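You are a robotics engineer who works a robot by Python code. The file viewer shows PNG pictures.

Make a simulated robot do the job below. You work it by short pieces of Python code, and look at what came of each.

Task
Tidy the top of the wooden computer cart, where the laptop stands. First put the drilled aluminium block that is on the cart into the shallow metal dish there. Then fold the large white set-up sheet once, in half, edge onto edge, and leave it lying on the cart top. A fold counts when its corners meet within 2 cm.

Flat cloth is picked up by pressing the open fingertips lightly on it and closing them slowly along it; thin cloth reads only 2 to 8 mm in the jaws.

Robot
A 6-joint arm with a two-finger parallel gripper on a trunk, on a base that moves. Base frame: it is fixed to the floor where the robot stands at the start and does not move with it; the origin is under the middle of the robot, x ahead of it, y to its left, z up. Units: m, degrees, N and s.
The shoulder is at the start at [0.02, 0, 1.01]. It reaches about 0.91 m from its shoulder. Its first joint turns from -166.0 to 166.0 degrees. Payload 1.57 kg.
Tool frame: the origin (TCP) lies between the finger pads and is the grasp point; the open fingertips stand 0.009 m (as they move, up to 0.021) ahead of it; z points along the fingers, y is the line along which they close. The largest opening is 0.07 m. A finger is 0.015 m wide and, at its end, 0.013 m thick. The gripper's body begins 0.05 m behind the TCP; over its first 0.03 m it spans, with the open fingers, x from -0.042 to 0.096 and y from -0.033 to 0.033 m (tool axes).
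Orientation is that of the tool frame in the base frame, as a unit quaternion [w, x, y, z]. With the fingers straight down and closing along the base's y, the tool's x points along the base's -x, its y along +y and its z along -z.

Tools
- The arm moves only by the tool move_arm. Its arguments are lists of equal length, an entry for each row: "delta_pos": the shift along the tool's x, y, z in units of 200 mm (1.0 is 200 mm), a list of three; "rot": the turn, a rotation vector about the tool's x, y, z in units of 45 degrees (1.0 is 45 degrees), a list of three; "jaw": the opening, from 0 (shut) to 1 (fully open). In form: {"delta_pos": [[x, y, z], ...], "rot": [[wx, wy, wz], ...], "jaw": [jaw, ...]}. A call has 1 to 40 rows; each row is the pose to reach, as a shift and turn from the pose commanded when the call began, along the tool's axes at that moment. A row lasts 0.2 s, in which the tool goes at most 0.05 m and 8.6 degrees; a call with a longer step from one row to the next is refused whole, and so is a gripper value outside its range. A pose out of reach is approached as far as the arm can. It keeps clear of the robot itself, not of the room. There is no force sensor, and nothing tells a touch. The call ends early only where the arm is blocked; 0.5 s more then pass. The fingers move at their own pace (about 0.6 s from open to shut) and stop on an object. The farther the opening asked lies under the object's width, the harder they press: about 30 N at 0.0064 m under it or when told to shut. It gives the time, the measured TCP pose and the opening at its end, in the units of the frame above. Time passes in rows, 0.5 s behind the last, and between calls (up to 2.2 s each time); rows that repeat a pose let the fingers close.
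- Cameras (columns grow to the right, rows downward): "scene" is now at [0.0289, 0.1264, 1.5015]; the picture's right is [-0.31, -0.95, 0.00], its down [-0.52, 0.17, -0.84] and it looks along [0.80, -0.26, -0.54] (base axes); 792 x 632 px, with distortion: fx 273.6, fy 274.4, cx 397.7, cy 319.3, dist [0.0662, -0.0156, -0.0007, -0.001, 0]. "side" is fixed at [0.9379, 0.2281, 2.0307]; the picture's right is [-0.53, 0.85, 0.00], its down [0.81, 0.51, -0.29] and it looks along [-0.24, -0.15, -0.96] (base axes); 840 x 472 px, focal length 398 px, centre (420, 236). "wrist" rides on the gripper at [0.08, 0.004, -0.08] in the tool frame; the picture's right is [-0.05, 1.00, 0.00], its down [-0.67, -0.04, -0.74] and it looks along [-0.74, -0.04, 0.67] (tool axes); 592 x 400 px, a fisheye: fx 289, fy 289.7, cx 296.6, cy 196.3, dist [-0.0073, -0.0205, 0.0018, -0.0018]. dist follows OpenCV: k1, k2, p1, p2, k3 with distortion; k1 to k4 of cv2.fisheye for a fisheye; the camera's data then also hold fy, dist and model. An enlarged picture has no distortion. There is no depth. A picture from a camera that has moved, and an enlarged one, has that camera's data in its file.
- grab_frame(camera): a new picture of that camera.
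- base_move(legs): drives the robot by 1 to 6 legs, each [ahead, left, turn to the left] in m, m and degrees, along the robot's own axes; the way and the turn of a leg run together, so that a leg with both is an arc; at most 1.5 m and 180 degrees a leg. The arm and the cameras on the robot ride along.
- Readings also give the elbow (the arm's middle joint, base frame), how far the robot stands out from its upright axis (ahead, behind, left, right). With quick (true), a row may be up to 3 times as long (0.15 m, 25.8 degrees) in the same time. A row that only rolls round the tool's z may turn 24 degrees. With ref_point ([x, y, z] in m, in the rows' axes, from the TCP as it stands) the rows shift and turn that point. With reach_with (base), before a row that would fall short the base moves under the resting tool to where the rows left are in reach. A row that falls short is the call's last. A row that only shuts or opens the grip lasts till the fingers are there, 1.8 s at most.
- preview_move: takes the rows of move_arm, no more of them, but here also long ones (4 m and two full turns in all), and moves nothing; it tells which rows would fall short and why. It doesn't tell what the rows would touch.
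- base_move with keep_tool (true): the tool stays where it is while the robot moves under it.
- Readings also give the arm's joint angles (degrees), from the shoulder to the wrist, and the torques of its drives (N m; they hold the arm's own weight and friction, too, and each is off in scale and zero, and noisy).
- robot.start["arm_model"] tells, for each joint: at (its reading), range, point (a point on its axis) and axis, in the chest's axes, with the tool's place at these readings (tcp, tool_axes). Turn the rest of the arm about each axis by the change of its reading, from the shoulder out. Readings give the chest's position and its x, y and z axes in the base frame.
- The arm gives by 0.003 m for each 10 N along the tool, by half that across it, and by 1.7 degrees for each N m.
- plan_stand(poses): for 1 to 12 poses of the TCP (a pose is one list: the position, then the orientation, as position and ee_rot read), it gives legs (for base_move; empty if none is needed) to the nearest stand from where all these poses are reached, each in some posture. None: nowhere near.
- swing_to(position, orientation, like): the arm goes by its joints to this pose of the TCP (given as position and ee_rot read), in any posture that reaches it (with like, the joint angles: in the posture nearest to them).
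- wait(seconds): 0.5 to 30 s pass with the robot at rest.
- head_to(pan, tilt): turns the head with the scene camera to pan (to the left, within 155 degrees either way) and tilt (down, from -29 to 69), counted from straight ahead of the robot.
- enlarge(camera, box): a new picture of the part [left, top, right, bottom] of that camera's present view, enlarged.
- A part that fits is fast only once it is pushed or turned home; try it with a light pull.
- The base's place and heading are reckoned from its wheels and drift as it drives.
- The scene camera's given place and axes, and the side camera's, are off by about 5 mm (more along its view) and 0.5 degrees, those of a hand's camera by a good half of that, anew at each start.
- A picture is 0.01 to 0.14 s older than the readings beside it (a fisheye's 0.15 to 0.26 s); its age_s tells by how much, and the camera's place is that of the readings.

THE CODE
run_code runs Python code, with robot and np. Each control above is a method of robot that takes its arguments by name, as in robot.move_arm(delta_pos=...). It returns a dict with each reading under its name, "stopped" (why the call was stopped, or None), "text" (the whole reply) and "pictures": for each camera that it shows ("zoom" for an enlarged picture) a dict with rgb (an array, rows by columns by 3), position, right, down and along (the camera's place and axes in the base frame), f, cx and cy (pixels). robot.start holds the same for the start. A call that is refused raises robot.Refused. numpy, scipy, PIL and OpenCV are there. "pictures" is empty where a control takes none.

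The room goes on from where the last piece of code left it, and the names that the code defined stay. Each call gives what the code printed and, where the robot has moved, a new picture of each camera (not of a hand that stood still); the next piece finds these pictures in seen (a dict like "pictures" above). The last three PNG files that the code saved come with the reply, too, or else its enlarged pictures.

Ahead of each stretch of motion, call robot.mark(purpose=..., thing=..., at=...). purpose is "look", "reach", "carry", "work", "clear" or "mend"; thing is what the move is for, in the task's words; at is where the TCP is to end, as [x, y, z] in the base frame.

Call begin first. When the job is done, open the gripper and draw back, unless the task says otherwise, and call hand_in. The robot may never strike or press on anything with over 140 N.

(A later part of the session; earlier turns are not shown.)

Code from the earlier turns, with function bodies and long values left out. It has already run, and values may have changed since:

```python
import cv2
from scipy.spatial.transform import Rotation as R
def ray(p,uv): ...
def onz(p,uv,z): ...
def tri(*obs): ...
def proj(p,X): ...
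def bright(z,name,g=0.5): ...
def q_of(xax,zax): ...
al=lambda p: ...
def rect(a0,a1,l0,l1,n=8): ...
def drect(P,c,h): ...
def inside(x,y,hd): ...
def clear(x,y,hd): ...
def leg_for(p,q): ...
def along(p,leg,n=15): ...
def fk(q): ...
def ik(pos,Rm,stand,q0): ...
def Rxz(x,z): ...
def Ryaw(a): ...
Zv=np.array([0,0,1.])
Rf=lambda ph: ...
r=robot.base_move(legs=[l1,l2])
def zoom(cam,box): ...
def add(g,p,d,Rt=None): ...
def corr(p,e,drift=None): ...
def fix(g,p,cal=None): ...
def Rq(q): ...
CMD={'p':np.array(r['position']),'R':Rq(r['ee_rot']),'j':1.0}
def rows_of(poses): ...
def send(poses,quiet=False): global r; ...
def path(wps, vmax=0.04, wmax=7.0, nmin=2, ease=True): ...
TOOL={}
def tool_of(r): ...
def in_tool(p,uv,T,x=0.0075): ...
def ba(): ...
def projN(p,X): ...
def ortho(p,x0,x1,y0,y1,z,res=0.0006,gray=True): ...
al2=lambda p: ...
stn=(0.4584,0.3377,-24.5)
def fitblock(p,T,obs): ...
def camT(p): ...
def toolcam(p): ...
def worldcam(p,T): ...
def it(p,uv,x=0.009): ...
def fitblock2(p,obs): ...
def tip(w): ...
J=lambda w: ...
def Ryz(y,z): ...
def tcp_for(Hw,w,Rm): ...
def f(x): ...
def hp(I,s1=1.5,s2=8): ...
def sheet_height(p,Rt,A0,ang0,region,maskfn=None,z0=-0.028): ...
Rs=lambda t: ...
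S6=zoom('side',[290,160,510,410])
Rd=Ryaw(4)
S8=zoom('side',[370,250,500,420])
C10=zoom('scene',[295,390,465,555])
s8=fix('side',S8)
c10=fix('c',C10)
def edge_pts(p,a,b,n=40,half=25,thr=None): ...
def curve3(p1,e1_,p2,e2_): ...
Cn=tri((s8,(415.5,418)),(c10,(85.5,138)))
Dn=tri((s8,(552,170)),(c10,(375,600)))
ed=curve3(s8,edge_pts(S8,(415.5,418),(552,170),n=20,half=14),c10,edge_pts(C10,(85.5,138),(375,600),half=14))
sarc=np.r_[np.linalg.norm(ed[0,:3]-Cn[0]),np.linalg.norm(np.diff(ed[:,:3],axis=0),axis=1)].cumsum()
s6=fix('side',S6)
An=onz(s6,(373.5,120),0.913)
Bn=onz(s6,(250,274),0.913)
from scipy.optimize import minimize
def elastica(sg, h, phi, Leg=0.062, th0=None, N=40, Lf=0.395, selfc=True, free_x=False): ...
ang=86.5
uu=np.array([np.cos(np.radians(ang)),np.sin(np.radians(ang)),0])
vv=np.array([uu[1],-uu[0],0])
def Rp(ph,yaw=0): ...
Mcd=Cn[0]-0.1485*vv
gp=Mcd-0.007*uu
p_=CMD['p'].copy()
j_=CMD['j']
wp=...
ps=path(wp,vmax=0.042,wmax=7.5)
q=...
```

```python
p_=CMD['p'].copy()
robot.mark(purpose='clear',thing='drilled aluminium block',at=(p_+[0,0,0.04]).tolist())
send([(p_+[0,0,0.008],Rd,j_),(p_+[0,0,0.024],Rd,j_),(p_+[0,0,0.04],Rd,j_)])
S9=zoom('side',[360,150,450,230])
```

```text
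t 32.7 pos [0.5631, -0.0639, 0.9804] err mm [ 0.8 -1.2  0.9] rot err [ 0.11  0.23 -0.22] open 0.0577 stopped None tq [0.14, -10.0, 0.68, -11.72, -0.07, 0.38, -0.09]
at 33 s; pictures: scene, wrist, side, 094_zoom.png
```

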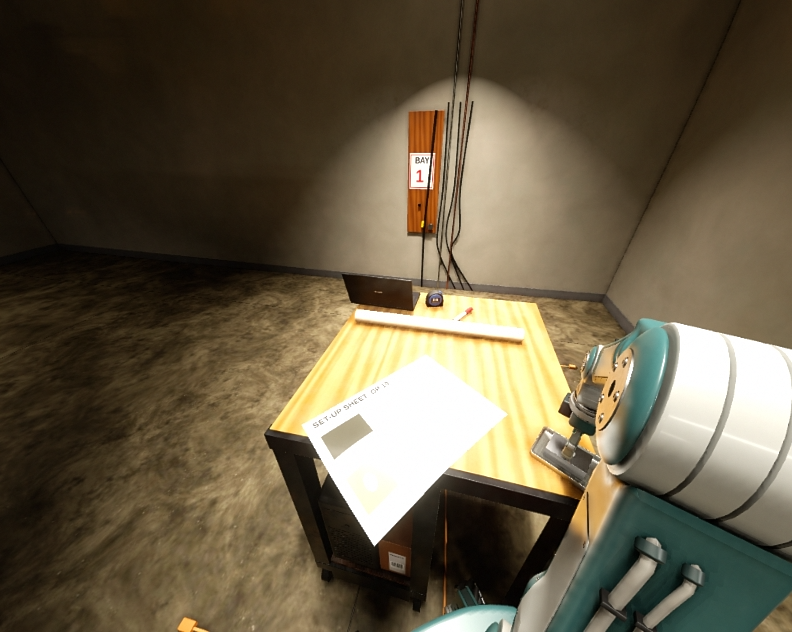

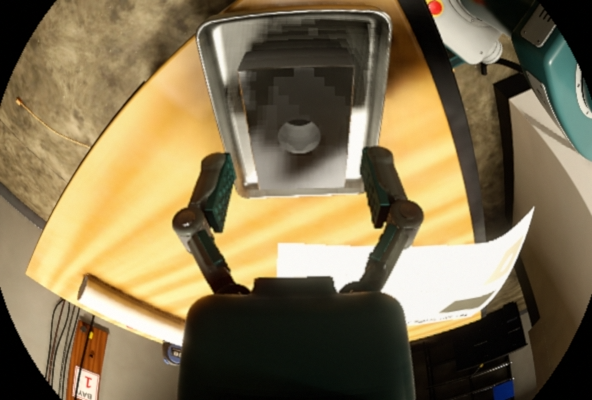

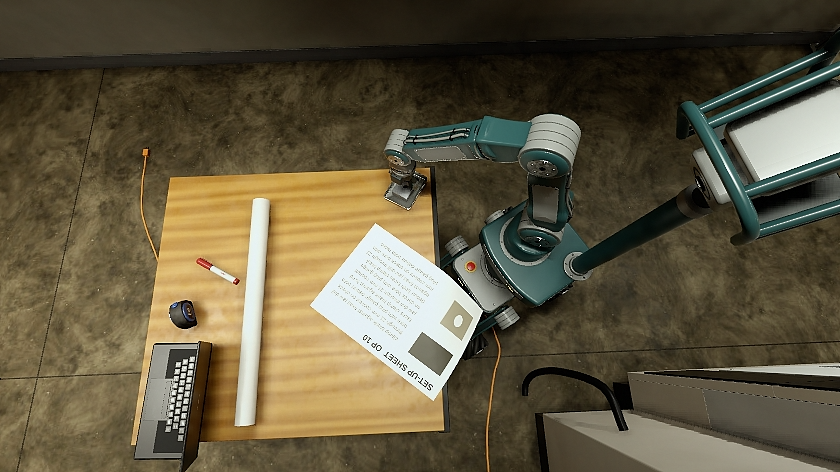

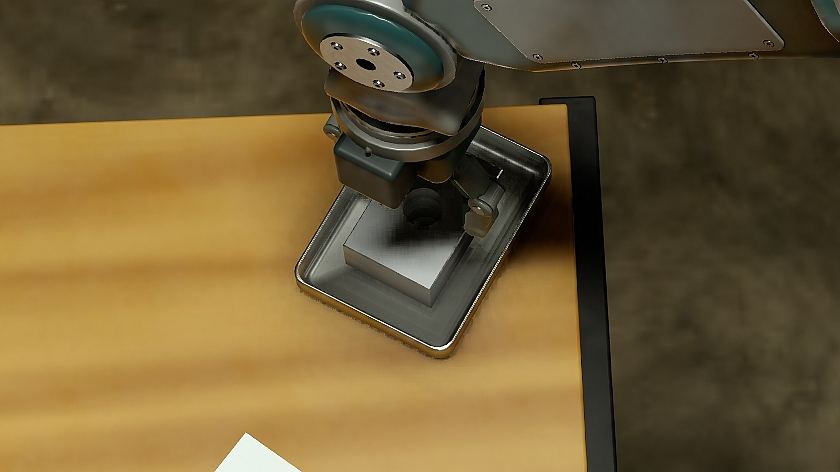

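```python
p_=CMD['p'].copy()
wp=[(p_+[0.045,0.006,0.033],Rp(-4,5),j_),([0.76,0.05,1.035],Rp(-21,2),j_),([0.87,0.25,1.02],Rp(-52),J(0.05)),(gp+0.058*uu+[0,0,0.06],Rp(-78),J(0.05)),(gp+0.05*uu,Rp(-88),J(0.05))]
ps=path(wp,vmax=0.042,wmax=7.5)
# keep the jaw change in one step
ps=[(p1,R1,j_ if i<8 else J(0.05)) for i,(p1,R1,_) in enumerate(ps)]
robot.mark(purpose='reach',thing='set-up sheet',at=gp.tolist())
send(ps)
TOOL['edge']=tool_of(r)
W18=zoom('wrist',[140,20,460,300]);S10=zoom('side',[400,290,520,400]);C11=zoom('scene',[290,420,410,550])
```

```text
t 37.1 pos [0.8769, 0.3759, 0.9015] err mm [-0.5 -0.5 -1.5] rot err [-0.21  0.14  0.34] open 0.0496 stopped None tq [-0.14, -17.44, 0.75, -6.28, -0.77, 2.06, -0.09]
at 37 s; pictures: scene, wrist, side, 097_zoom.png, 098_zoom.png, 099_zoom.png
```

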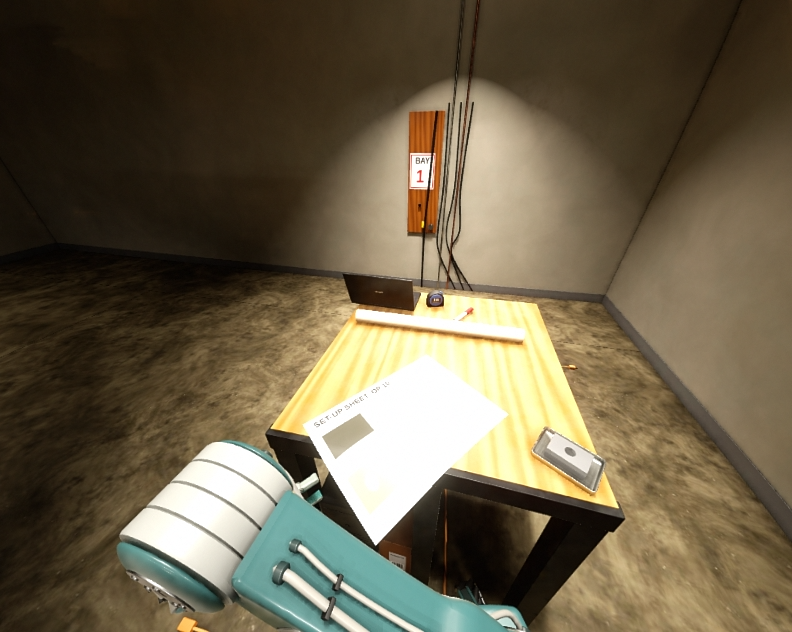

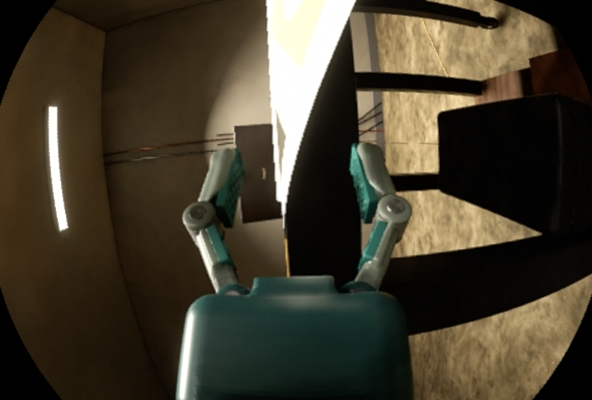

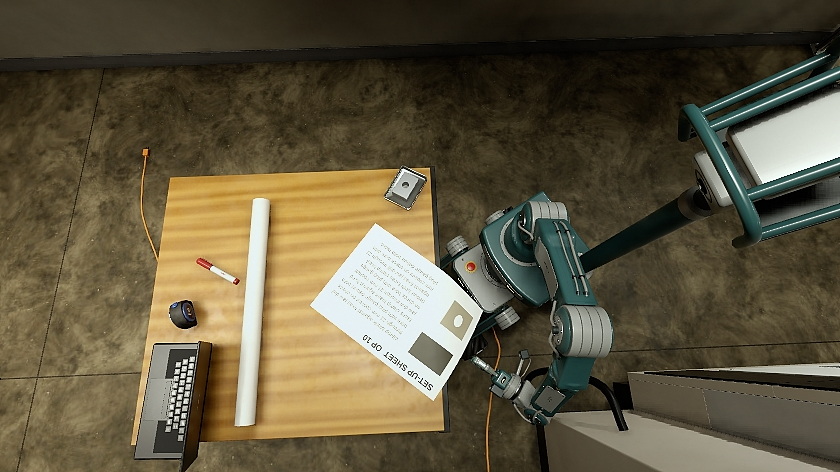

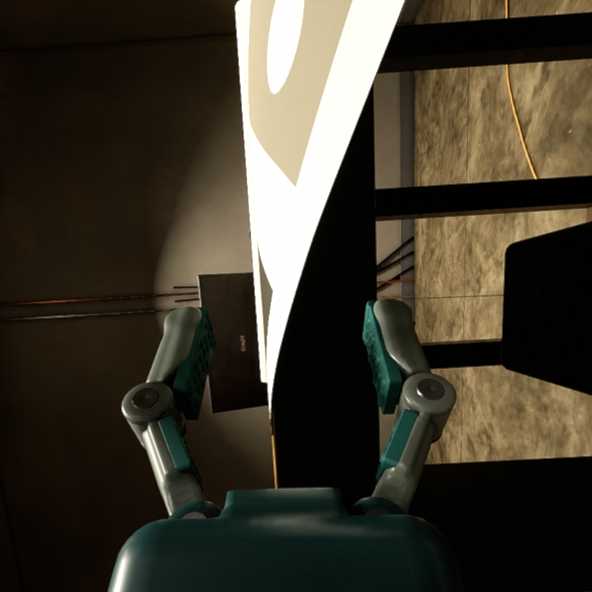

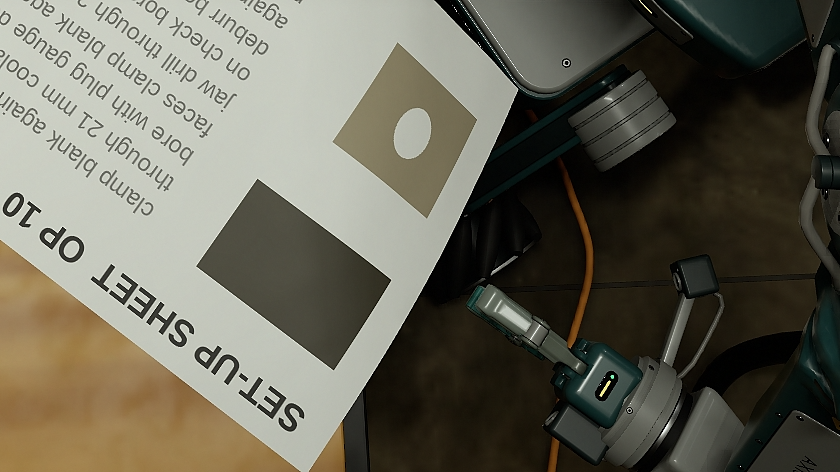

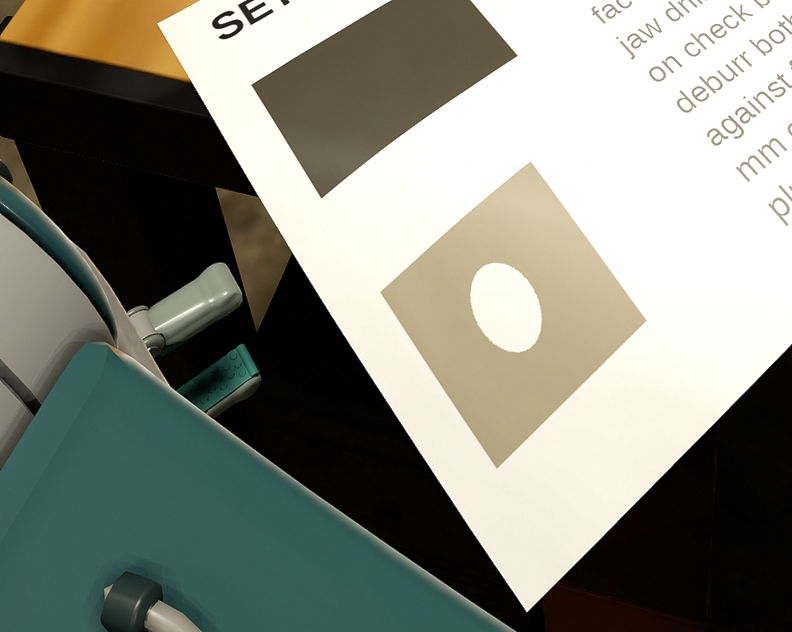

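```python
T=TOOL['edge'];q=worldcam(W18,T)
for e in ed[9:13]: print(e[:3],T[1].T@(e[:3]-T[0]),proj(q,e[:3]))
ew=edge_pts(W18,(373,85),(290,310),n=12,half=14)
print(ew)
print([it(W18,uv,0.0).round(4).tolist() for uv in ew[5:]])
s10=fix('side',S10);c11=fix('c',C11)
X=T[0]+T[1]@np.array([0,-0.031,0.0165]);print('upper tip side',proj(s10,X),'scene',proj(c11,X))
```

```text
[0.8982 0.3301 0.8957] [-0.0238  0.0044  0.0447] [301.5689 321.6412]
[0.8842 0.3302 0.8914] [-0.0099  0.0086  0.0455] [311.4861 292.5865]
[0.87   0.33   0.8865] [0.0043 0.0136 0.0466] [324.657  258.4008]
[0.8556 0.3297 0.8807] [0.0187 0.0193 0.0479] [341.9804 218.0659]
[[369.4636  88.8078]
 [362.22   108.4442]
 [354.5072 127.9075]
 [346.7945 147.3708]
 [339.5509 167.0072]
 [331.8381 186.4705]
 [324.1254 205.9338]
 [316.8817 225.5702]
 [310.1072 245.3796]
 [303.3327 265.189 ]
 [297.2618 285.258 ]
 [291.4254 305.4135]]
[[0.0, 0.0215, 0.1165], [0.0, 0.0165, 0.0966], [0.0, 0.0124, 0.079], [0.0, 0.0089, 0.0634], [0.0, 0.0058, 0.0495], [0.0, 0.0033, 0.037], [0.0, 0.0011, 0.0257]]
upper tip side [480.3713 293.4132] scene [236.6856 276.5863]
at 37 s; pictures: none, as the robot has not moved
```

```python
gp[2]=0.906
Rg=Rp(-88)
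robot.mark(purpose='reach',thing='set-up sheet',at=gp.tolist())
ps=path([(gp,Rg,J(0.05))],vmax=0.022)
ps+=[(gp,Rg,J(w)) for w in (0.033,0.018,0.007,0.0)]
send(ps)
TOOL['grip']=tool_of(r)
W19=zoom('wrist',[200,60,400,300]);S11=zoom('side',[400,290,520,400]);C12=zoom('scene',[290,420,410,550])
```

```text
t 45.2 pos [0.8739, 0.3253, 0.9051] err mm [-0.5 -1.2 -0.9] rot err [ 0.19  0.14 -0.15] open 0.0017 stopped None tq [0.06, -17.02, 0.77, -5.79, -0.72, 2.16, -0.03]
at 45 s; pictures: scene, wrist, side, 102_zoom.png, 103_zoom.png, 104_zoom.png
```

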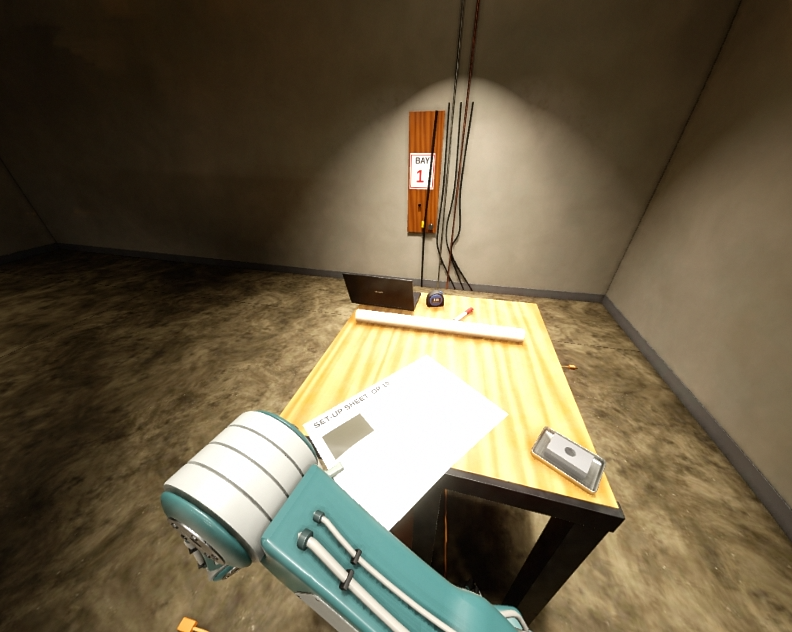

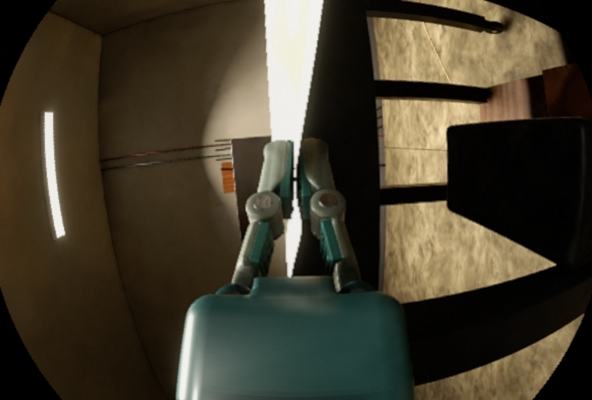

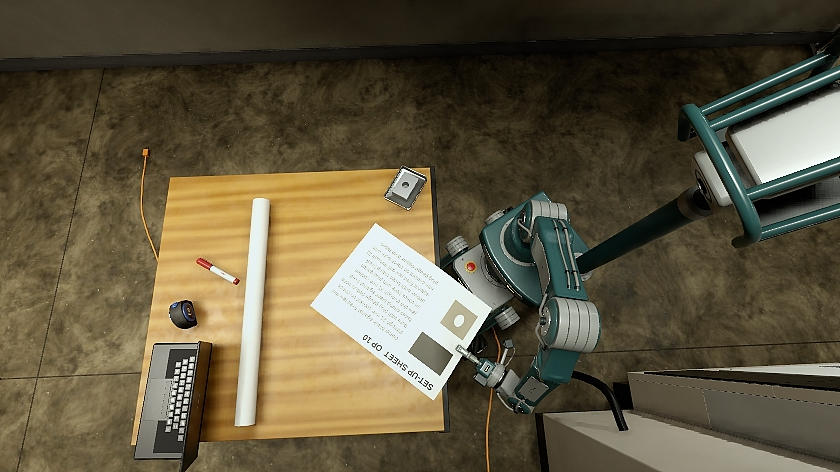

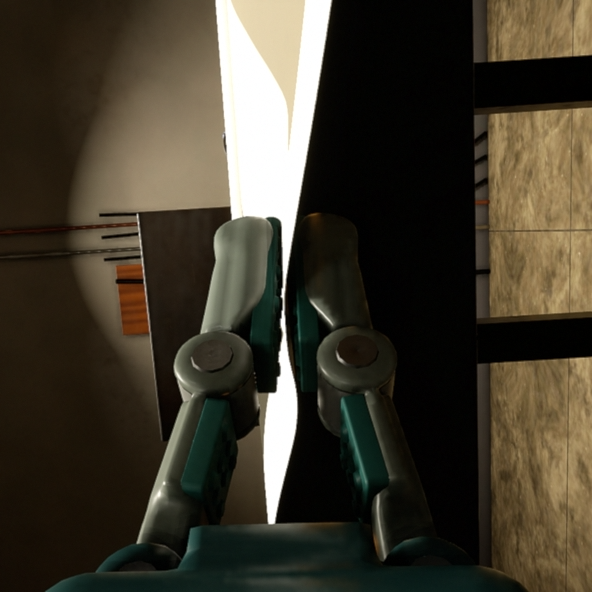

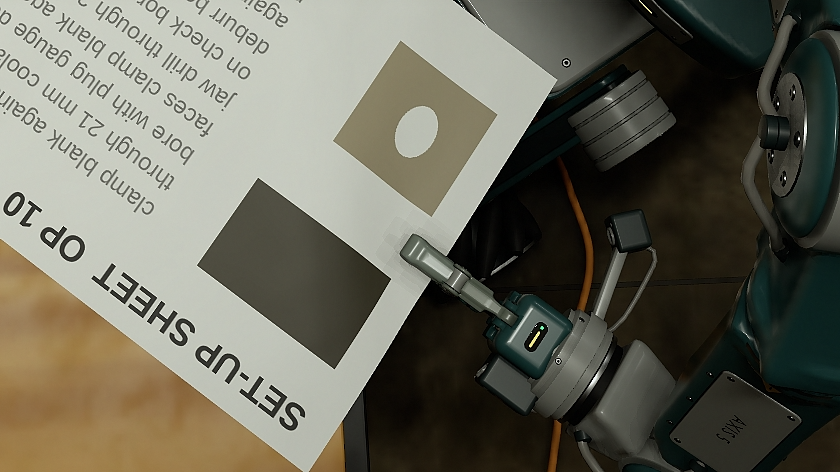

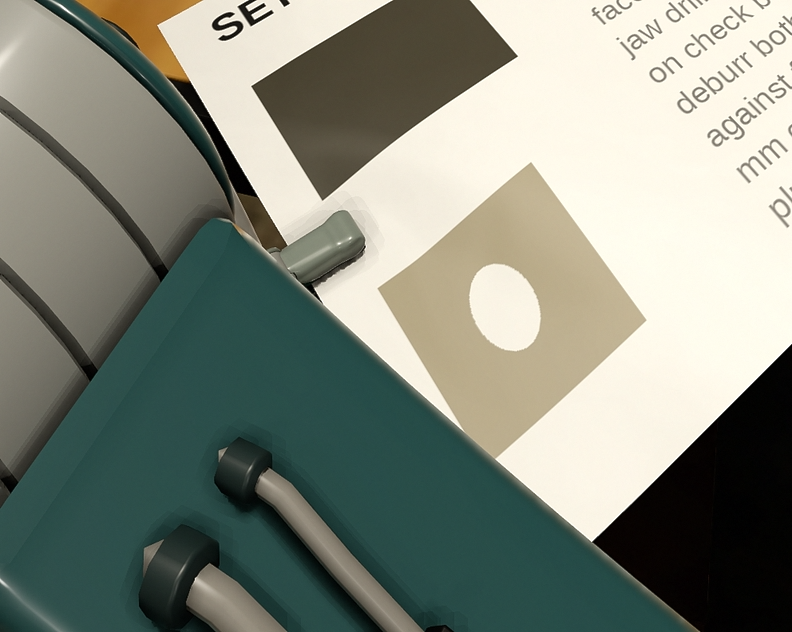

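```python
def fp(s_,h,ph,lat=0.0,yaw=0.0,j=0.0):
    Rm=Rp(ph,yaw);t=Mcd-s_*uu+h*Zv+lat*vv;return (t-0.021*Rm[:,2],Rm,j)
wp=[fp(0.034,0.035,-72),fp(0.068,0.095,-47),fp(0.135,0.14,-14),fp(0.22,0.14,17),fp(0.28,0.113,32)]
ps=path(wp,vmax=0.028,wmax=7)
print(len(ps),robot.preview_move(**rows_of(ps))['text'])
q=r['joint angles']
for p1,R1,_ in wp+[fp(0.35,0.06,45),fp(0.395,0.025,50),fp(0.40,0.025,55),fp(0.44,0.06,35)]:
    q,e=ik(p1,R1,stn,q);print(p1,np.round(q),round(e,3))
robot.mark(purpose='work',thing='fold the set-up sheet',at=fp(0.395,0.025,50)[0].tolist())
send(ps)
S12=zoom('side',[290,200,500,410]);C13=zoom('scene',[330,310,540,500])
```

```text
20 every row is in reach
[0.874  0.3195 0.9545] [-47.  32.   0. 116. -59.  88.  62.] 0.0
[0.8716 0.281  1.0223] [-37.  13.   0. 117. -47.  73.  40.] 0.0
[0.8669 0.2038 1.0734] [-13.   3.   0. 111. -15.  65.  -1.] 0.0
[0.861  0.1078 1.0731] [ 11.  14.   0.  97.  15.  78. -37.] 0.0
[0.8571 0.0429 1.0438] [ 21.  27.   0.  87.  23.  89. -48.] 0.0
[ 0.8525 -0.0307  0.9878] [ 29.  44.   0.  72.  28. 100. -54.] 0.0
[ 0.8497 -0.0768  0.9515] [ 32.  55.   0.  59.  29. 107. -55.] 0.0
[ 0.8494 -0.0829  0.95  ] [ 33.  59.   0.  54.  32. 113. -54.] 0.0
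[ 0.8472 -0.1177  0.9902] [ 32.  52.   0.  53.  21. 104. -53.] 0.0
t 50.4 pos [0.8587, 0.0432, 1.0432] err mm [ 1.6  0.3 -0.6] rot err [-0.17  0.15  0.08] open 0.0017 stopped None tq [-0.48, -16.38, 0.63, -11.79, 0.7, 1.04, -0.02]
at 50 s; pictures: scene, wrist, side, 108_zoom.png, 109_zoom.png
```

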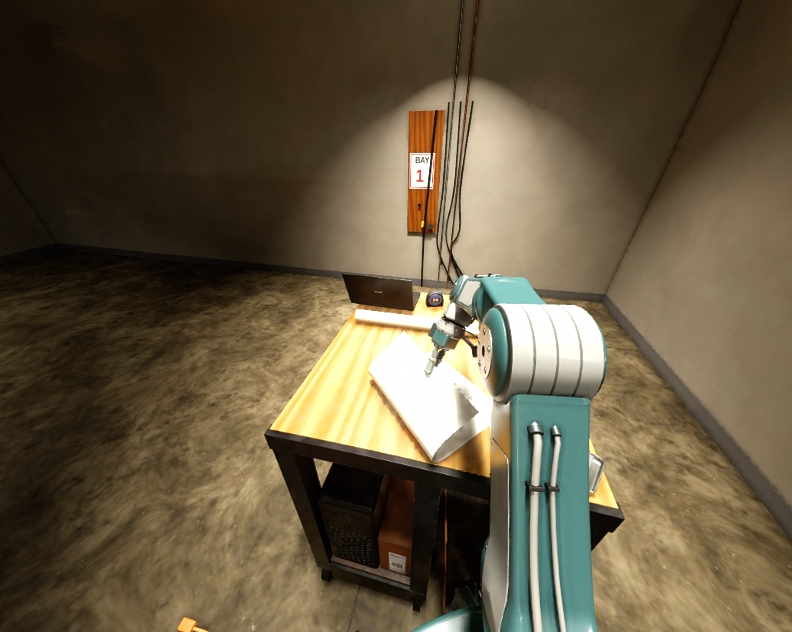

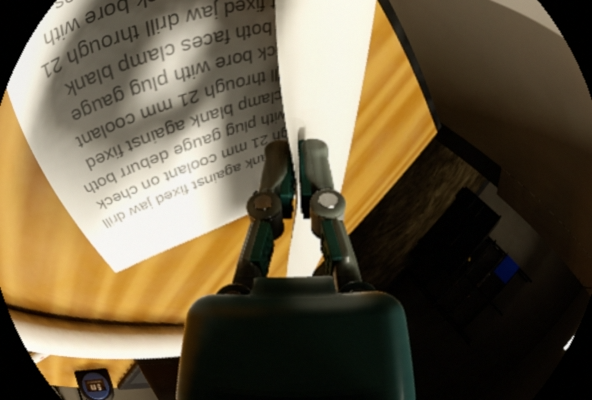

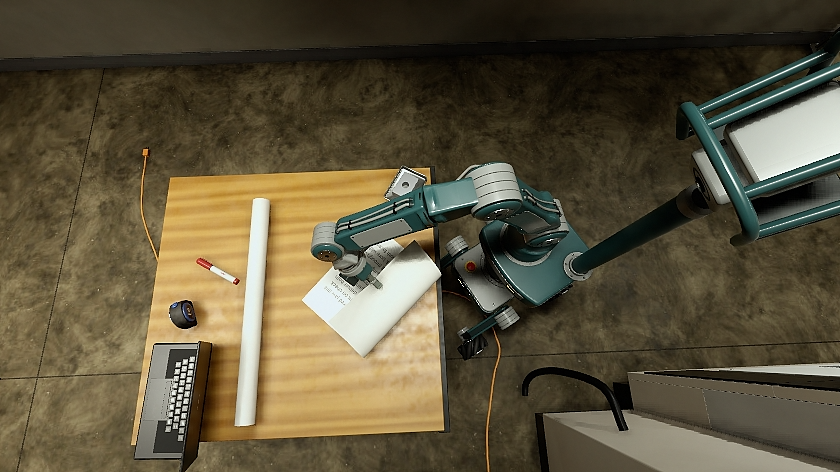

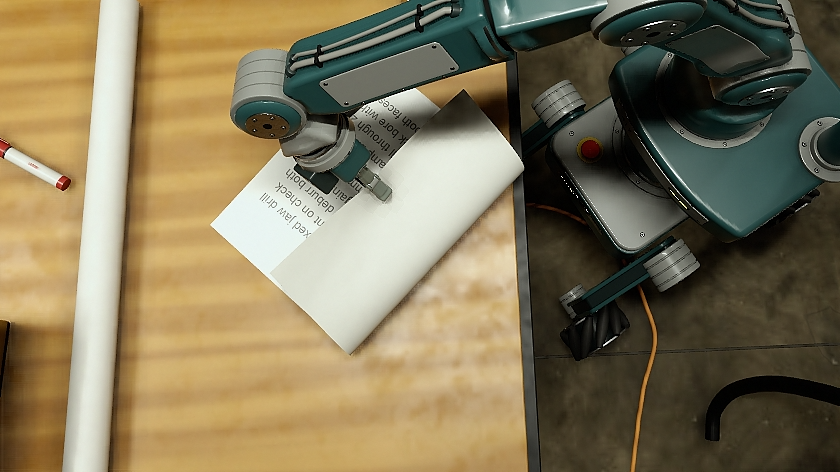

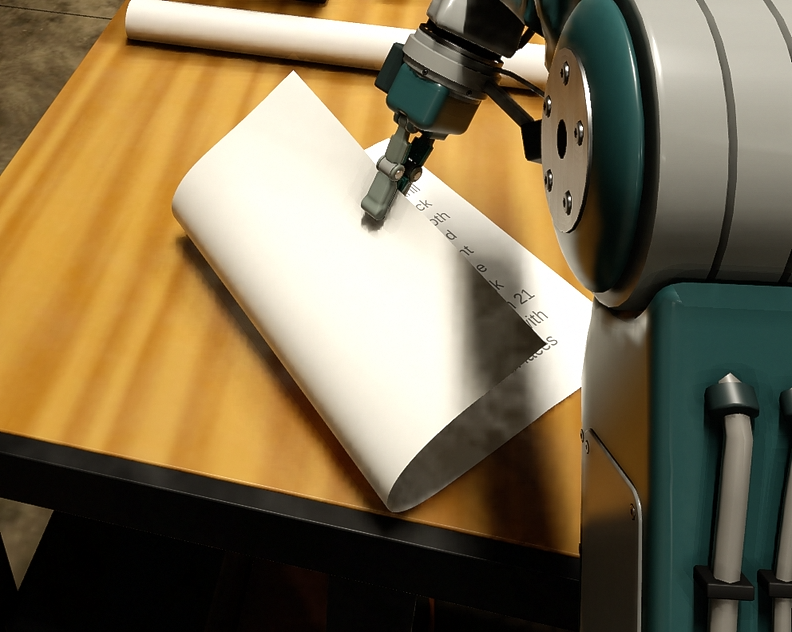

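```python
TOOL['mid']=tool_of(r);T=TOOL['mid']
s12=fix('side',S12);c13=fix('c',C13)
Bm=onz(s12,(210,225),0.913);Cm=tri((s12,(270,275)),(c13,(293,70)));Dm=tri((s12,(464,88)),(c13,(546,343)))
print('B',Bm,'C',Cm,'D',Dm)
eAB=[onz(s12,(278,153),0.913),onz(c13,(380,143),0.913),onz(c13,(590,298),0.913)];eAD=[onz(s12,(418,88),0.913),onz(c13,(580,387),0.913),onz(c13,(480,464),0.913)];eBC=[onz(s12,(268,276),0.913)]
print('AB',eAB,'AD',eAD,'BC',eBC)
wm=worldcam(seen['wrist'],T)
print('wrist B',onz(wm,(116,272),0.913),'AB',onz(wm,(8,95),0.913),onz(wm,(55,195),0.913),'BC',onz(wm,(245,215),0.913))
loc=lambda X:np.array([-(np.array(X)-Mcd)@uu,(np.array(X)-Mcd)@vv,X[2]-0.913])
for k,X in (('B',Bm),('C',Cm[0]),('D',Dm[0]),*[('AB',e) for e in eAB],*[('AD',e) for e in eAD],('BC',eBC[0])): print(k,loc(X))
print('C in tool',T[1].T@(Cm[0]-T[0]),'D in tool',T[1].T@(Dm[0]-T[0]))
```

```text
B [ 0.9994 -0.1248  0.913 ] C (array([0.9993, 0.0064, 1.0568]), [0.0010271038306041314, 0.001027103830603813]) D (array([0.7091, 0.0662, 1.034 ]), [0.0004221260999207875, 0.0004221260999209751])
AB [array([ 0.8801, -0.1073,  0.913 ]), array([ 0.9997, -0.1131,  0.913 ]), array([ 0.7549, -0.0935,  0.913 ])] AD [array([ 0.7126, -0.0045,  0.913 ]), array([ 0.7141, -0.0151,  0.913 ]), array([0.7257, 0.0873, 0.913 ])] BC [array([ 1.0109, -0.0271,  0.913 ])]
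wrist B [ 0.997  -0.1203  0.913 ] AB [ 0.7867 -0.0934  0.913 ] [ 0.8797 -0.1072  0.913 ] BC [1.0177 0.0369 0.913 ]
B [0.4499 0.1523 0.    ]
C [0.3189 0.1442 0.1438]
D [ 0.2769 -0.1491  0.121 ]
AB [0.4396 0.0322 0.    ]
AB [0.4382 0.1519 0.    ]
AB [ 0.4336 -0.0936  0.    ]
AD [ 0.3473 -0.1412  0.    ]
AD [ 0.3578 -0.1391  0.    ]
AD [ 0.2549 -0.1338  0.    ]
BC [0.3517 0.1578 0.    ]
C in tool [-0.1425 -0.0168 -0.0268] D in tool [0.1507 0.0069 0.0155]
at 50 s; pictures: none, as the robot has not moved
```

```python
def frame(Bp,angle):
    u2=np.array([np.cos(np.radians(angle)),np.sin(np.radians(angle)),0]);v2=np.array([u2[1],-u2[0],0]);M=np.array([Bp[0],Bp[1],0.913])-0.1485*v2
    return M,u2,v2
Mab,u2,v2=frame(Bm,82.2)
def fq(d,h,ph,dl=8.2,lat=0.0,j=0.0,em=np.array([0.004,0,-0.006])):
    # the held edge's middle (em, tool frame) goes d short of the far edge, h above the top
    Rm=Rxz(-v2,-Zv*np.cos(np.radians(ph))+u2*np.sin(np.radians(ph)))@R.from_euler('y',dl,degrees=True).as_matrix()
    return (Mab+d*u2+h*Zv+lat*v2-Rm@em,Rm,j)
q=r['joint angles']
for a in [(0.09,0.095,38,5),(0.045,0.065,45,8.2),(0.0,0.04,45,8.2),(0.0,0.04,50,8.2),(0.0,0.04,55,8.2),(-0.02,0.06,30,8.2)]:
    p1,R1,_=fq(*a);q,e=ik(p1,R1,stn,q);print(a,p1,np.round(q),round(e,3))
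ps=path([fq(0.09,0.095,38,5,lat=-0.004),fq(0.035,0.058,45)],vmax=0.02,wmax=4)
print(len(ps),robot.preview_move(**rows_of(ps))['text'])
send(ps)
TOOL['low']=tool_of(r)
S13=zoom('side',[280,200,460,370]);C14=zoom('scene',[350,320,540,480])
```

```text
(0.09, 0.095, 38, 5) [ 0.8684 -0.0121  1.003 ] [ 25.  40.   0.  74.  24.  97. -47.] 0.0
(0.045, 0.065, 45, 8.2) [ 0.8621 -0.0559  0.9734] [ 28.  52.   0.  60.  24. 107. -49.] 0.0
(0.0, 0.04, 45, 8.2) [ 0.856  -0.1005  0.9484] [ 31.  61.   0.  47.  23. 112. -50.] 0.0
(0.0, 0.04, 50, 8.2) [ 0.856  -0.1001  0.9488] [ 32.  64.   0.  43.  26. 117. -50.] 0.0
(0.0, 0.04, 55, 8.2) [ 0.8561 -0.0998  0.9493] [ 32.  67.   0.  39.  30. 121. -49.] 0.0
(-0.02, 0.06, 30, 8.2) [ 0.8531 -0.1217  0.9674] [ 30.  55.   0.  50.  14. 103. -49.] 0.0
9 every row is in reach
t 52.6 pos [0.8615, -0.0659, 0.9655] err mm [ 0.8 -0.  -0.9] rot err [-0.17 -0.01  0.05] open 0.0012 stopped None tq [-0.46, -22.51, 0.6, -11.43, 0.63, 1.43, 0.02]
at 53 s; pictures: scene, wrist, side, 113_zoom.png, 114_zoom.png
```

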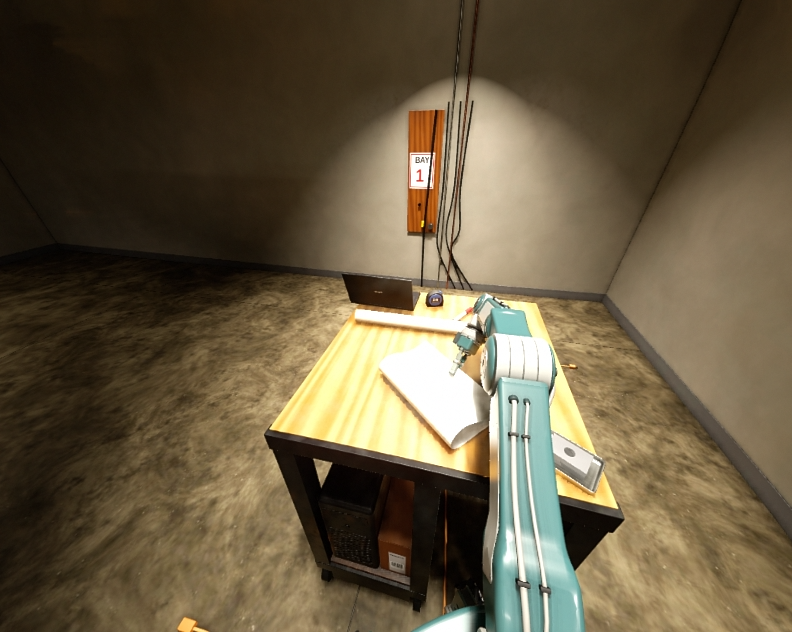

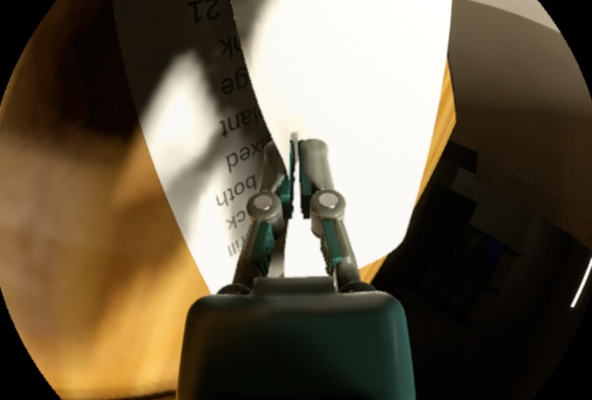

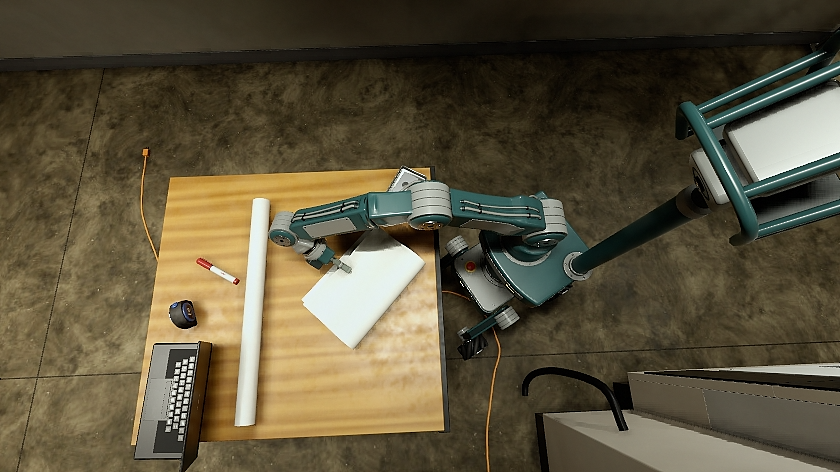

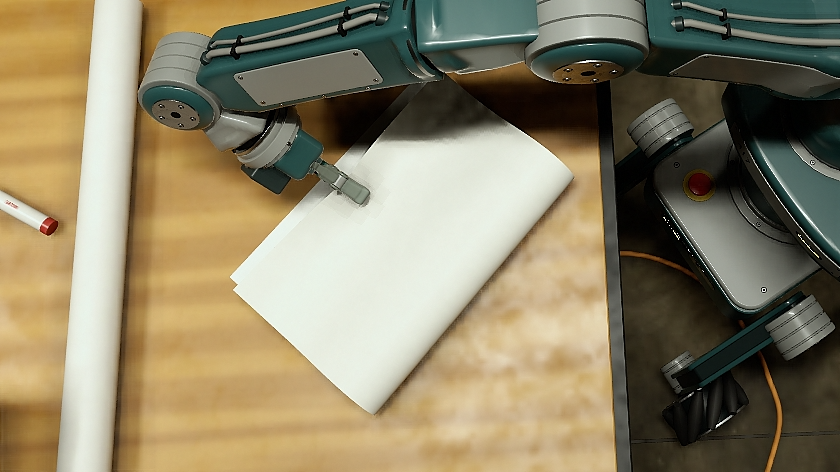

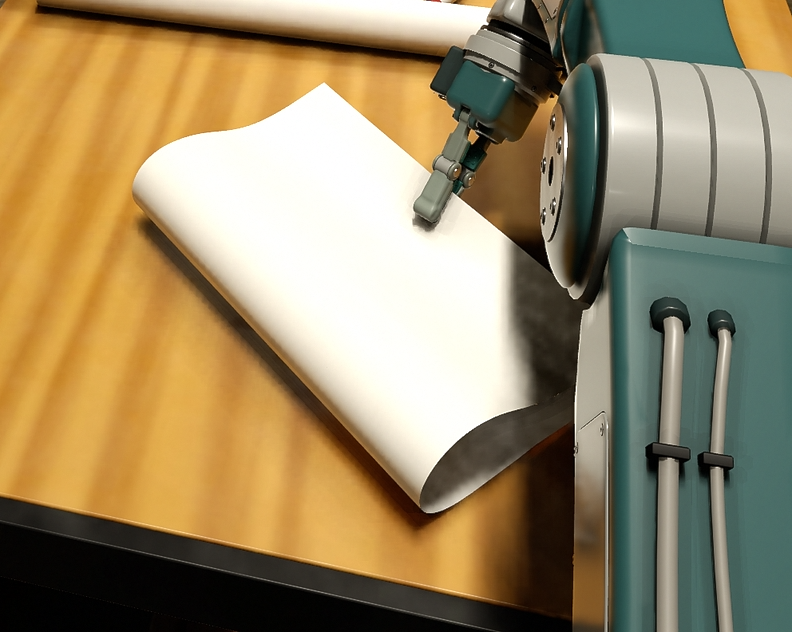

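```python
T=TOOL['low'];s13=fix('side',S13);c14=fix('c',C14)
B2=onz(s13,(233,290.5),0.913);C2_=tri((s13,(230,277.5)),(c14,(324,83)));print('B',B2,'C',C2_)
loc2=lambda X:np.array([(np.array(X)-Mab)@u2,(np.array(X)-Mab)@v2,X[2]-0.913])
print('B',loc2(B2),'C',loc2(C2_[0]),'C tool',T[1].T@(C2_[0]-T[0]))
W20=zoom('wrist',[90,0,330,230]);S14=zoom('side',[330,215,400,275])
w20=worldcam(W20,T);wm=worldcam(seen['wrist'],T)
print('AB wrist',[loc2(onz(wm,uv,0.913)) for uv in [(113,5),(135,110),(165,195),(208,288)]])
print('AB side',[loc2(onz(s13,uv,0.913)) for uv in [(340,160),(408,86)]])
for uv in [(231,3),(245,70),(270,135)]:
    best=min(((tri((wm,uv),(s13,np.array([357,165])*(1-t)+np.array([436,80])*t)),t) for t in np.linspace(-0.3,1.3,100)),key=lambda a:a[0][1][0]);print('top edge',loc2(best[0][0]),T[1].T@(best[0][0]-T[0]),best[1])
```

```text
B [ 1.0077 -0.1147  0.913 ] C (array([ 0.9999, -0.103 ,  0.9671]), [0.005984532245803198, 0.0059845322458031425])
B [0.0112 0.1554 0.    ] C [0.0217 0.146  0.0541] C tool [-0.1387 -0.0117 -0.034 ]
AB wrist [array([-0.0002, -0.0801,  0.    ]), array([-0.001 , -0.0334,  0.    ]), array([-0.0012,  0.0127,  0.    ]), array([-0.0016,  0.0957,  0.    ])]
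AB side [array([ 0.0005, -0.0118,  0.    ]), array([-0.    , -0.1167,  0.    ])]
top edge [ 0.0292 -0.0684  0.039 ] [ 0.0712 -0.0169  0.0125] 0.44343434343434346
top edge [ 0.0298 -0.0453  0.0418] [ 0.0486 -0.0145  0.0076] 0.2494949494949495
top edge [ 0.0319 -0.0212  0.0485] [ 0.0252 -0.0083  0.0009] 0.039393939393939426
at 53 s; pictures: 116_zoom.png, 117_zoom.png
```

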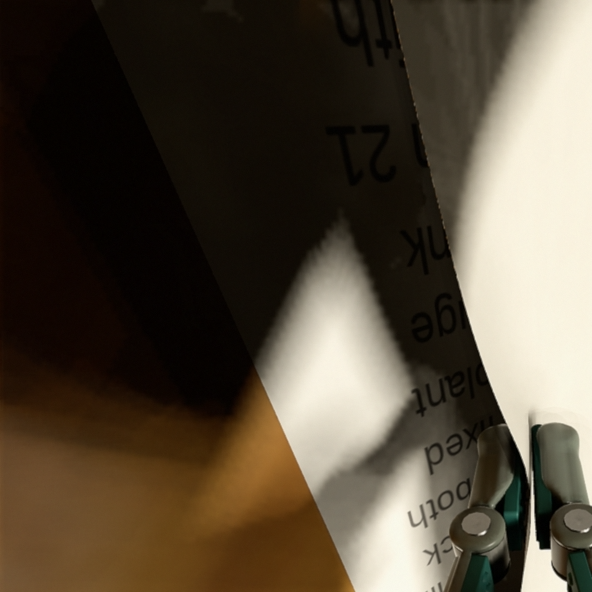

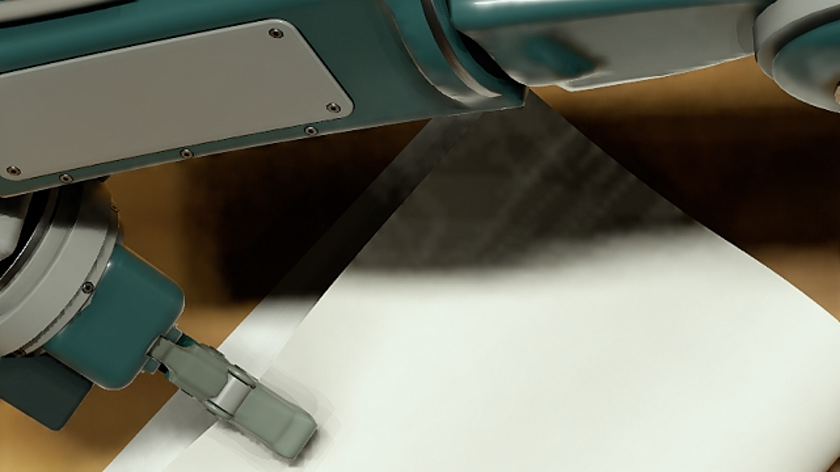

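```python
print('B',loc2(onz(s13,(230,277.5),0.913)))
C2_=tri((s13,(233,290.5)),(c14,(324,83)));print('C',C2_,loc2(C2_[0]),'tool',T[1].T@(C2_[0]-T[0]))
s14=fix('side',S14)
for z in (0.93,0.94,0.95): print(z,'D approx',loc2(onz(s14,(520,77),z)))
for a,b in (((401,60),None),):
    pass
etop=edge_pts(W20,(392,5),(470,335),n=6,half=22)
seg=np.linspace((225,420),(500,95),200)
for uv in etop:
    b=min((tri((w20,uv),(s14,x)) for x in seg),key=lambda a:a[1][0]);print(loc2(b[0]),T[1].T@(b[0]-T[0]))
# side profiles
eS=[(440,78),(470,100),(500,120),(540,148),(574,175)];eC=[(565,393),(530,404),(490,417),(455,437),(430,467),(419,497),(428,513),(470,497),(520,462),(570,425)]
print('AD profile (on plane lat=-0.1485)')
def onlat(p,uv,lat):
    o,d=ray(p,uv);t=(lat-(o-Mab)@v2)/(d@v2);return o+t*d
print(np.array([loc2(onlat(c14,uv,-0.1485)) for uv in eC]))
```

```text
B [-0.0003  0.1481  0.    ]
C (array([ 1.0044, -0.0988,  0.9653]), [0.00036989309511341453, 0.0003698930951132534]) [0.0264 0.1499 0.0523] tool [-0.1432 -0.0097 -0.0299]
0.93 D approx [ 0.0192 -0.1508  0.017 ]
0.94 D approx [ 0.0222 -0.149   0.027 ]
0.95 D approx [ 0.0251 -0.1473  0.037 ]
[ 0.0285 -0.0823  0.0434] [ 0.0855 -0.0143  0.0109]
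[ 0.0288 -0.0761  0.0437] [ 0.0794 -0.0138  0.01  ]
[ 0.0293 -0.0687  0.0443] [ 0.0721 -0.013   0.0089]
[ 0.0299 -0.0608  0.0451] [ 0.0642 -0.0121  0.0076]
[ 0.0306 -0.0511  0.0461] [ 0.0547 -0.0108  0.006 ]
[ 0.0315 -0.0403  0.0477] [ 0.0441 -0.0091  0.004 ]
AD profile (on plane lat=-0.1485)
[[ 0.0856 -0.1485  0.0351]
 [ 0.1187 -0.1485  0.0498]
 [ 0.1537 -0.1485  0.0649]
 [ 0.1807 -0.1485  0.0689]
 [ 0.1972 -0.1485  0.0564]
 [ 0.2022 -0.1485  0.034 ]
 [ 0.1924 -0.1485  0.0105]
 [ 0.157  -0.1485 -0.0054]
 [ 0.115  -0.1485 -0.007 ]
 [ 0.0708 -0.1485 -0.0062]]
at 53 s; pictures: none, as the robot has not moved
```

```python
ps=path([fq(0.012,0.044,44),fq(-0.005,0.037,43)],vmax=0.014,wmax=4)
print(len(ps),robot.preview_move(**rows_of(ps))['text'])
robot.mark(purpose='work',thing='fold the set-up sheet',at=ps[-1][0].tolist())
send(ps)
TOOL['low2']=tool_of(r);print(r['joint angles'])
S15=zoom('side',[280,200,460,370]);C15=zoom('scene',[350,320,540,480]);W21=zoom('wrist',[120,0,420,280])
```

```text
5 every row is in reach
t 54.2 pos [0.8555, -0.1065, 0.9463] err mm [ 0.2 -0.9  1.1] rot err [-0.13  0.23  0.22] open 0.0012 stopped None tq [0.13, -23.23, 0.91, -11.18, 0.65, 1.47, 0.07]
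[31.0, 60.2, 0.0, 47.1, 21.7, 110.6, -50.4]
at 54 s; pictures: scene, wrist, side, 120_zoom.png, 121_zoom.png, 122_zoom.png
```

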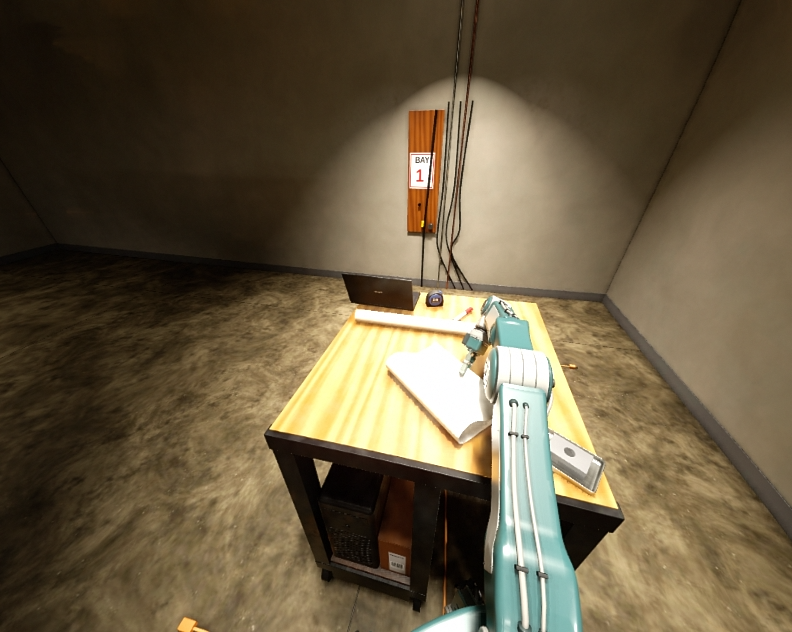

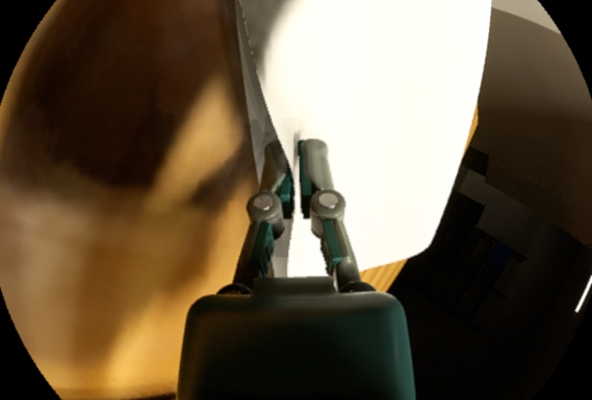

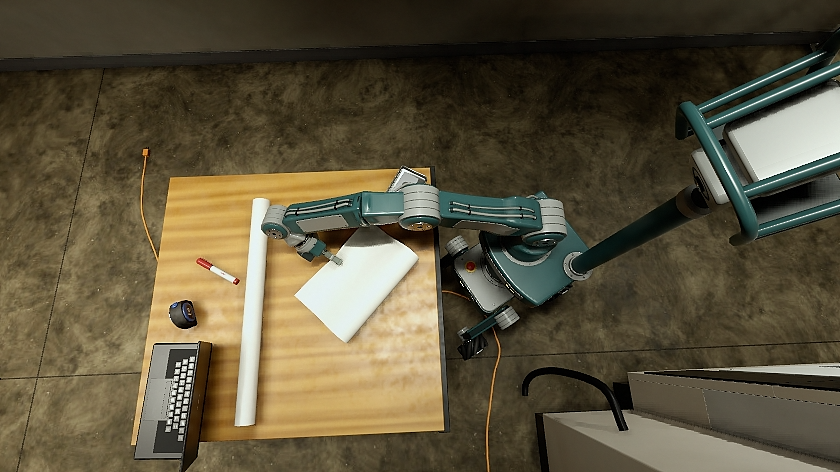

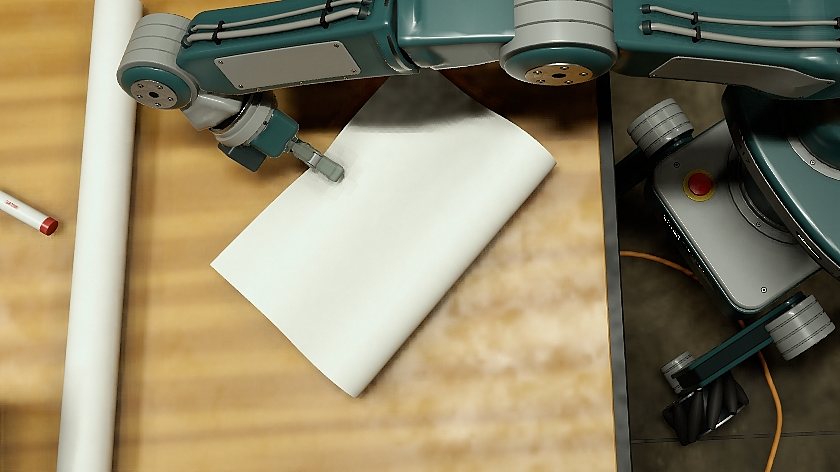

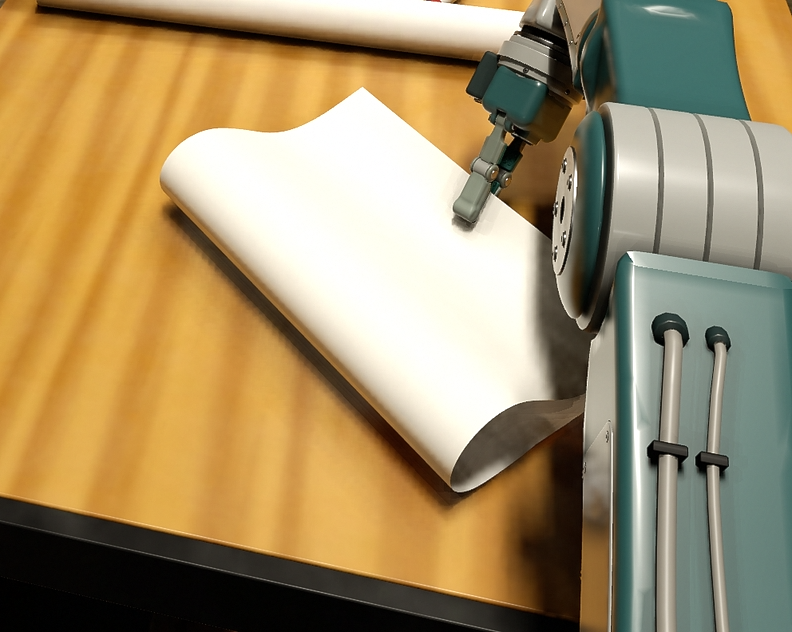

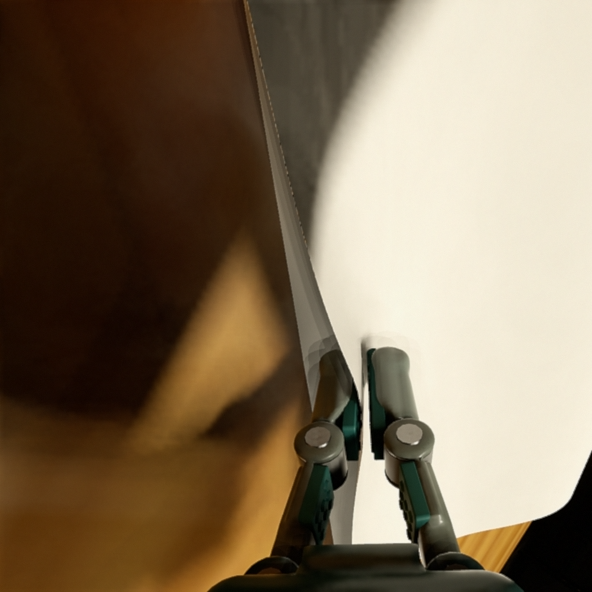

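```python
T=TOOL['low2'];s15=fix('side',S15);c15=fix('c',C15);w21=worldcam(W21,T)
C3_=tri((s15,(210,264.5)),(c15,(362.5,87)));print('C',loc2(C3_[0]),C3_[1])
print('AB',[loc2(onz(w21,uv,0.913)) for uv in [(255,80),(275,200),(297,330),(309,420),(331,540)]])
seg=np.linspace((325,152),(392,72),150)
for uv in [(248,3),(270,125),(300,240),(330,335)]:
    b=min((tri((w21,uv),(s15,x)) for x in seg),key=lambda a:a[1][0]);print('top',loc2(b[0]),b[1][0])
print(np.array([loc2(onlat(c15,uv,-0.146)) for uv in [(583,397),(550,401),(525,402),(495,415),(470,440),(453,470),(451,486),(461,492),(490,478),(530,448),(570,422)]]))
print(np.array([loc2(onlat(c15,uv,0.1485)) for uv in [(362.5,87),(330,112),(295,128),(265,132),(225,128),(195,132),(170,152),(160,180)]]))
```

```text
C [-0.015   0.1488  0.031 ] [0.00018326502715623936, 0.00018326502715638372]
AB [array([ 0.0008, -0.072 ,  0.    ]), array([ 0.0006, -0.0482,  0.    ]), array([ 0.0005, -0.0114,  0.    ]), array([-0.0011,  0.0245,  0.    ]), array([-0.0009,  0.1006,  0.    ])]
top [-0.0132 -0.0802  0.0255] 6.291795930659568e-05
top [-0.0125 -0.065   0.025 ] 7.285109643350796e-05
top [-0.0108 -0.045   0.0266] 0.00012122179070733938
top [-0.0085 -0.0233  0.0303] 3.6436747390194826e-05
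[[ 0.06   -0.146   0.0098]
 [ 0.095  -0.146   0.032 ]
 [ 0.12   -0.146   0.0498]
 [ 0.1458 -0.146   0.0578]
 [ 0.1638 -0.146   0.05  ]
 [ 0.1738 -0.146   0.0312]
 [ 0.173  -0.146   0.0157]
 [ 0.1628 -0.146   0.0013]
 [ 0.1378 -0.146  -0.0066]
 [ 0.1039 -0.146  -0.0054]
 [ 0.0672 -0.146  -0.009 ]]
[[-0.0149  0.1485  0.0312]
 [ 0.0188  0.1485  0.0204]
 [ 0.0548  0.1485  0.0205]
 [ 0.0848  0.1485  0.0306]
 [ 0.1229  0.1485  0.0524]
 [ 0.1499  0.1485  0.0613]
 [ 0.172   0.1485  0.0528]
 [ 0.1814  0.1485  0.0304]]
at 54 s; pictures: none, as the robot has not moved
```

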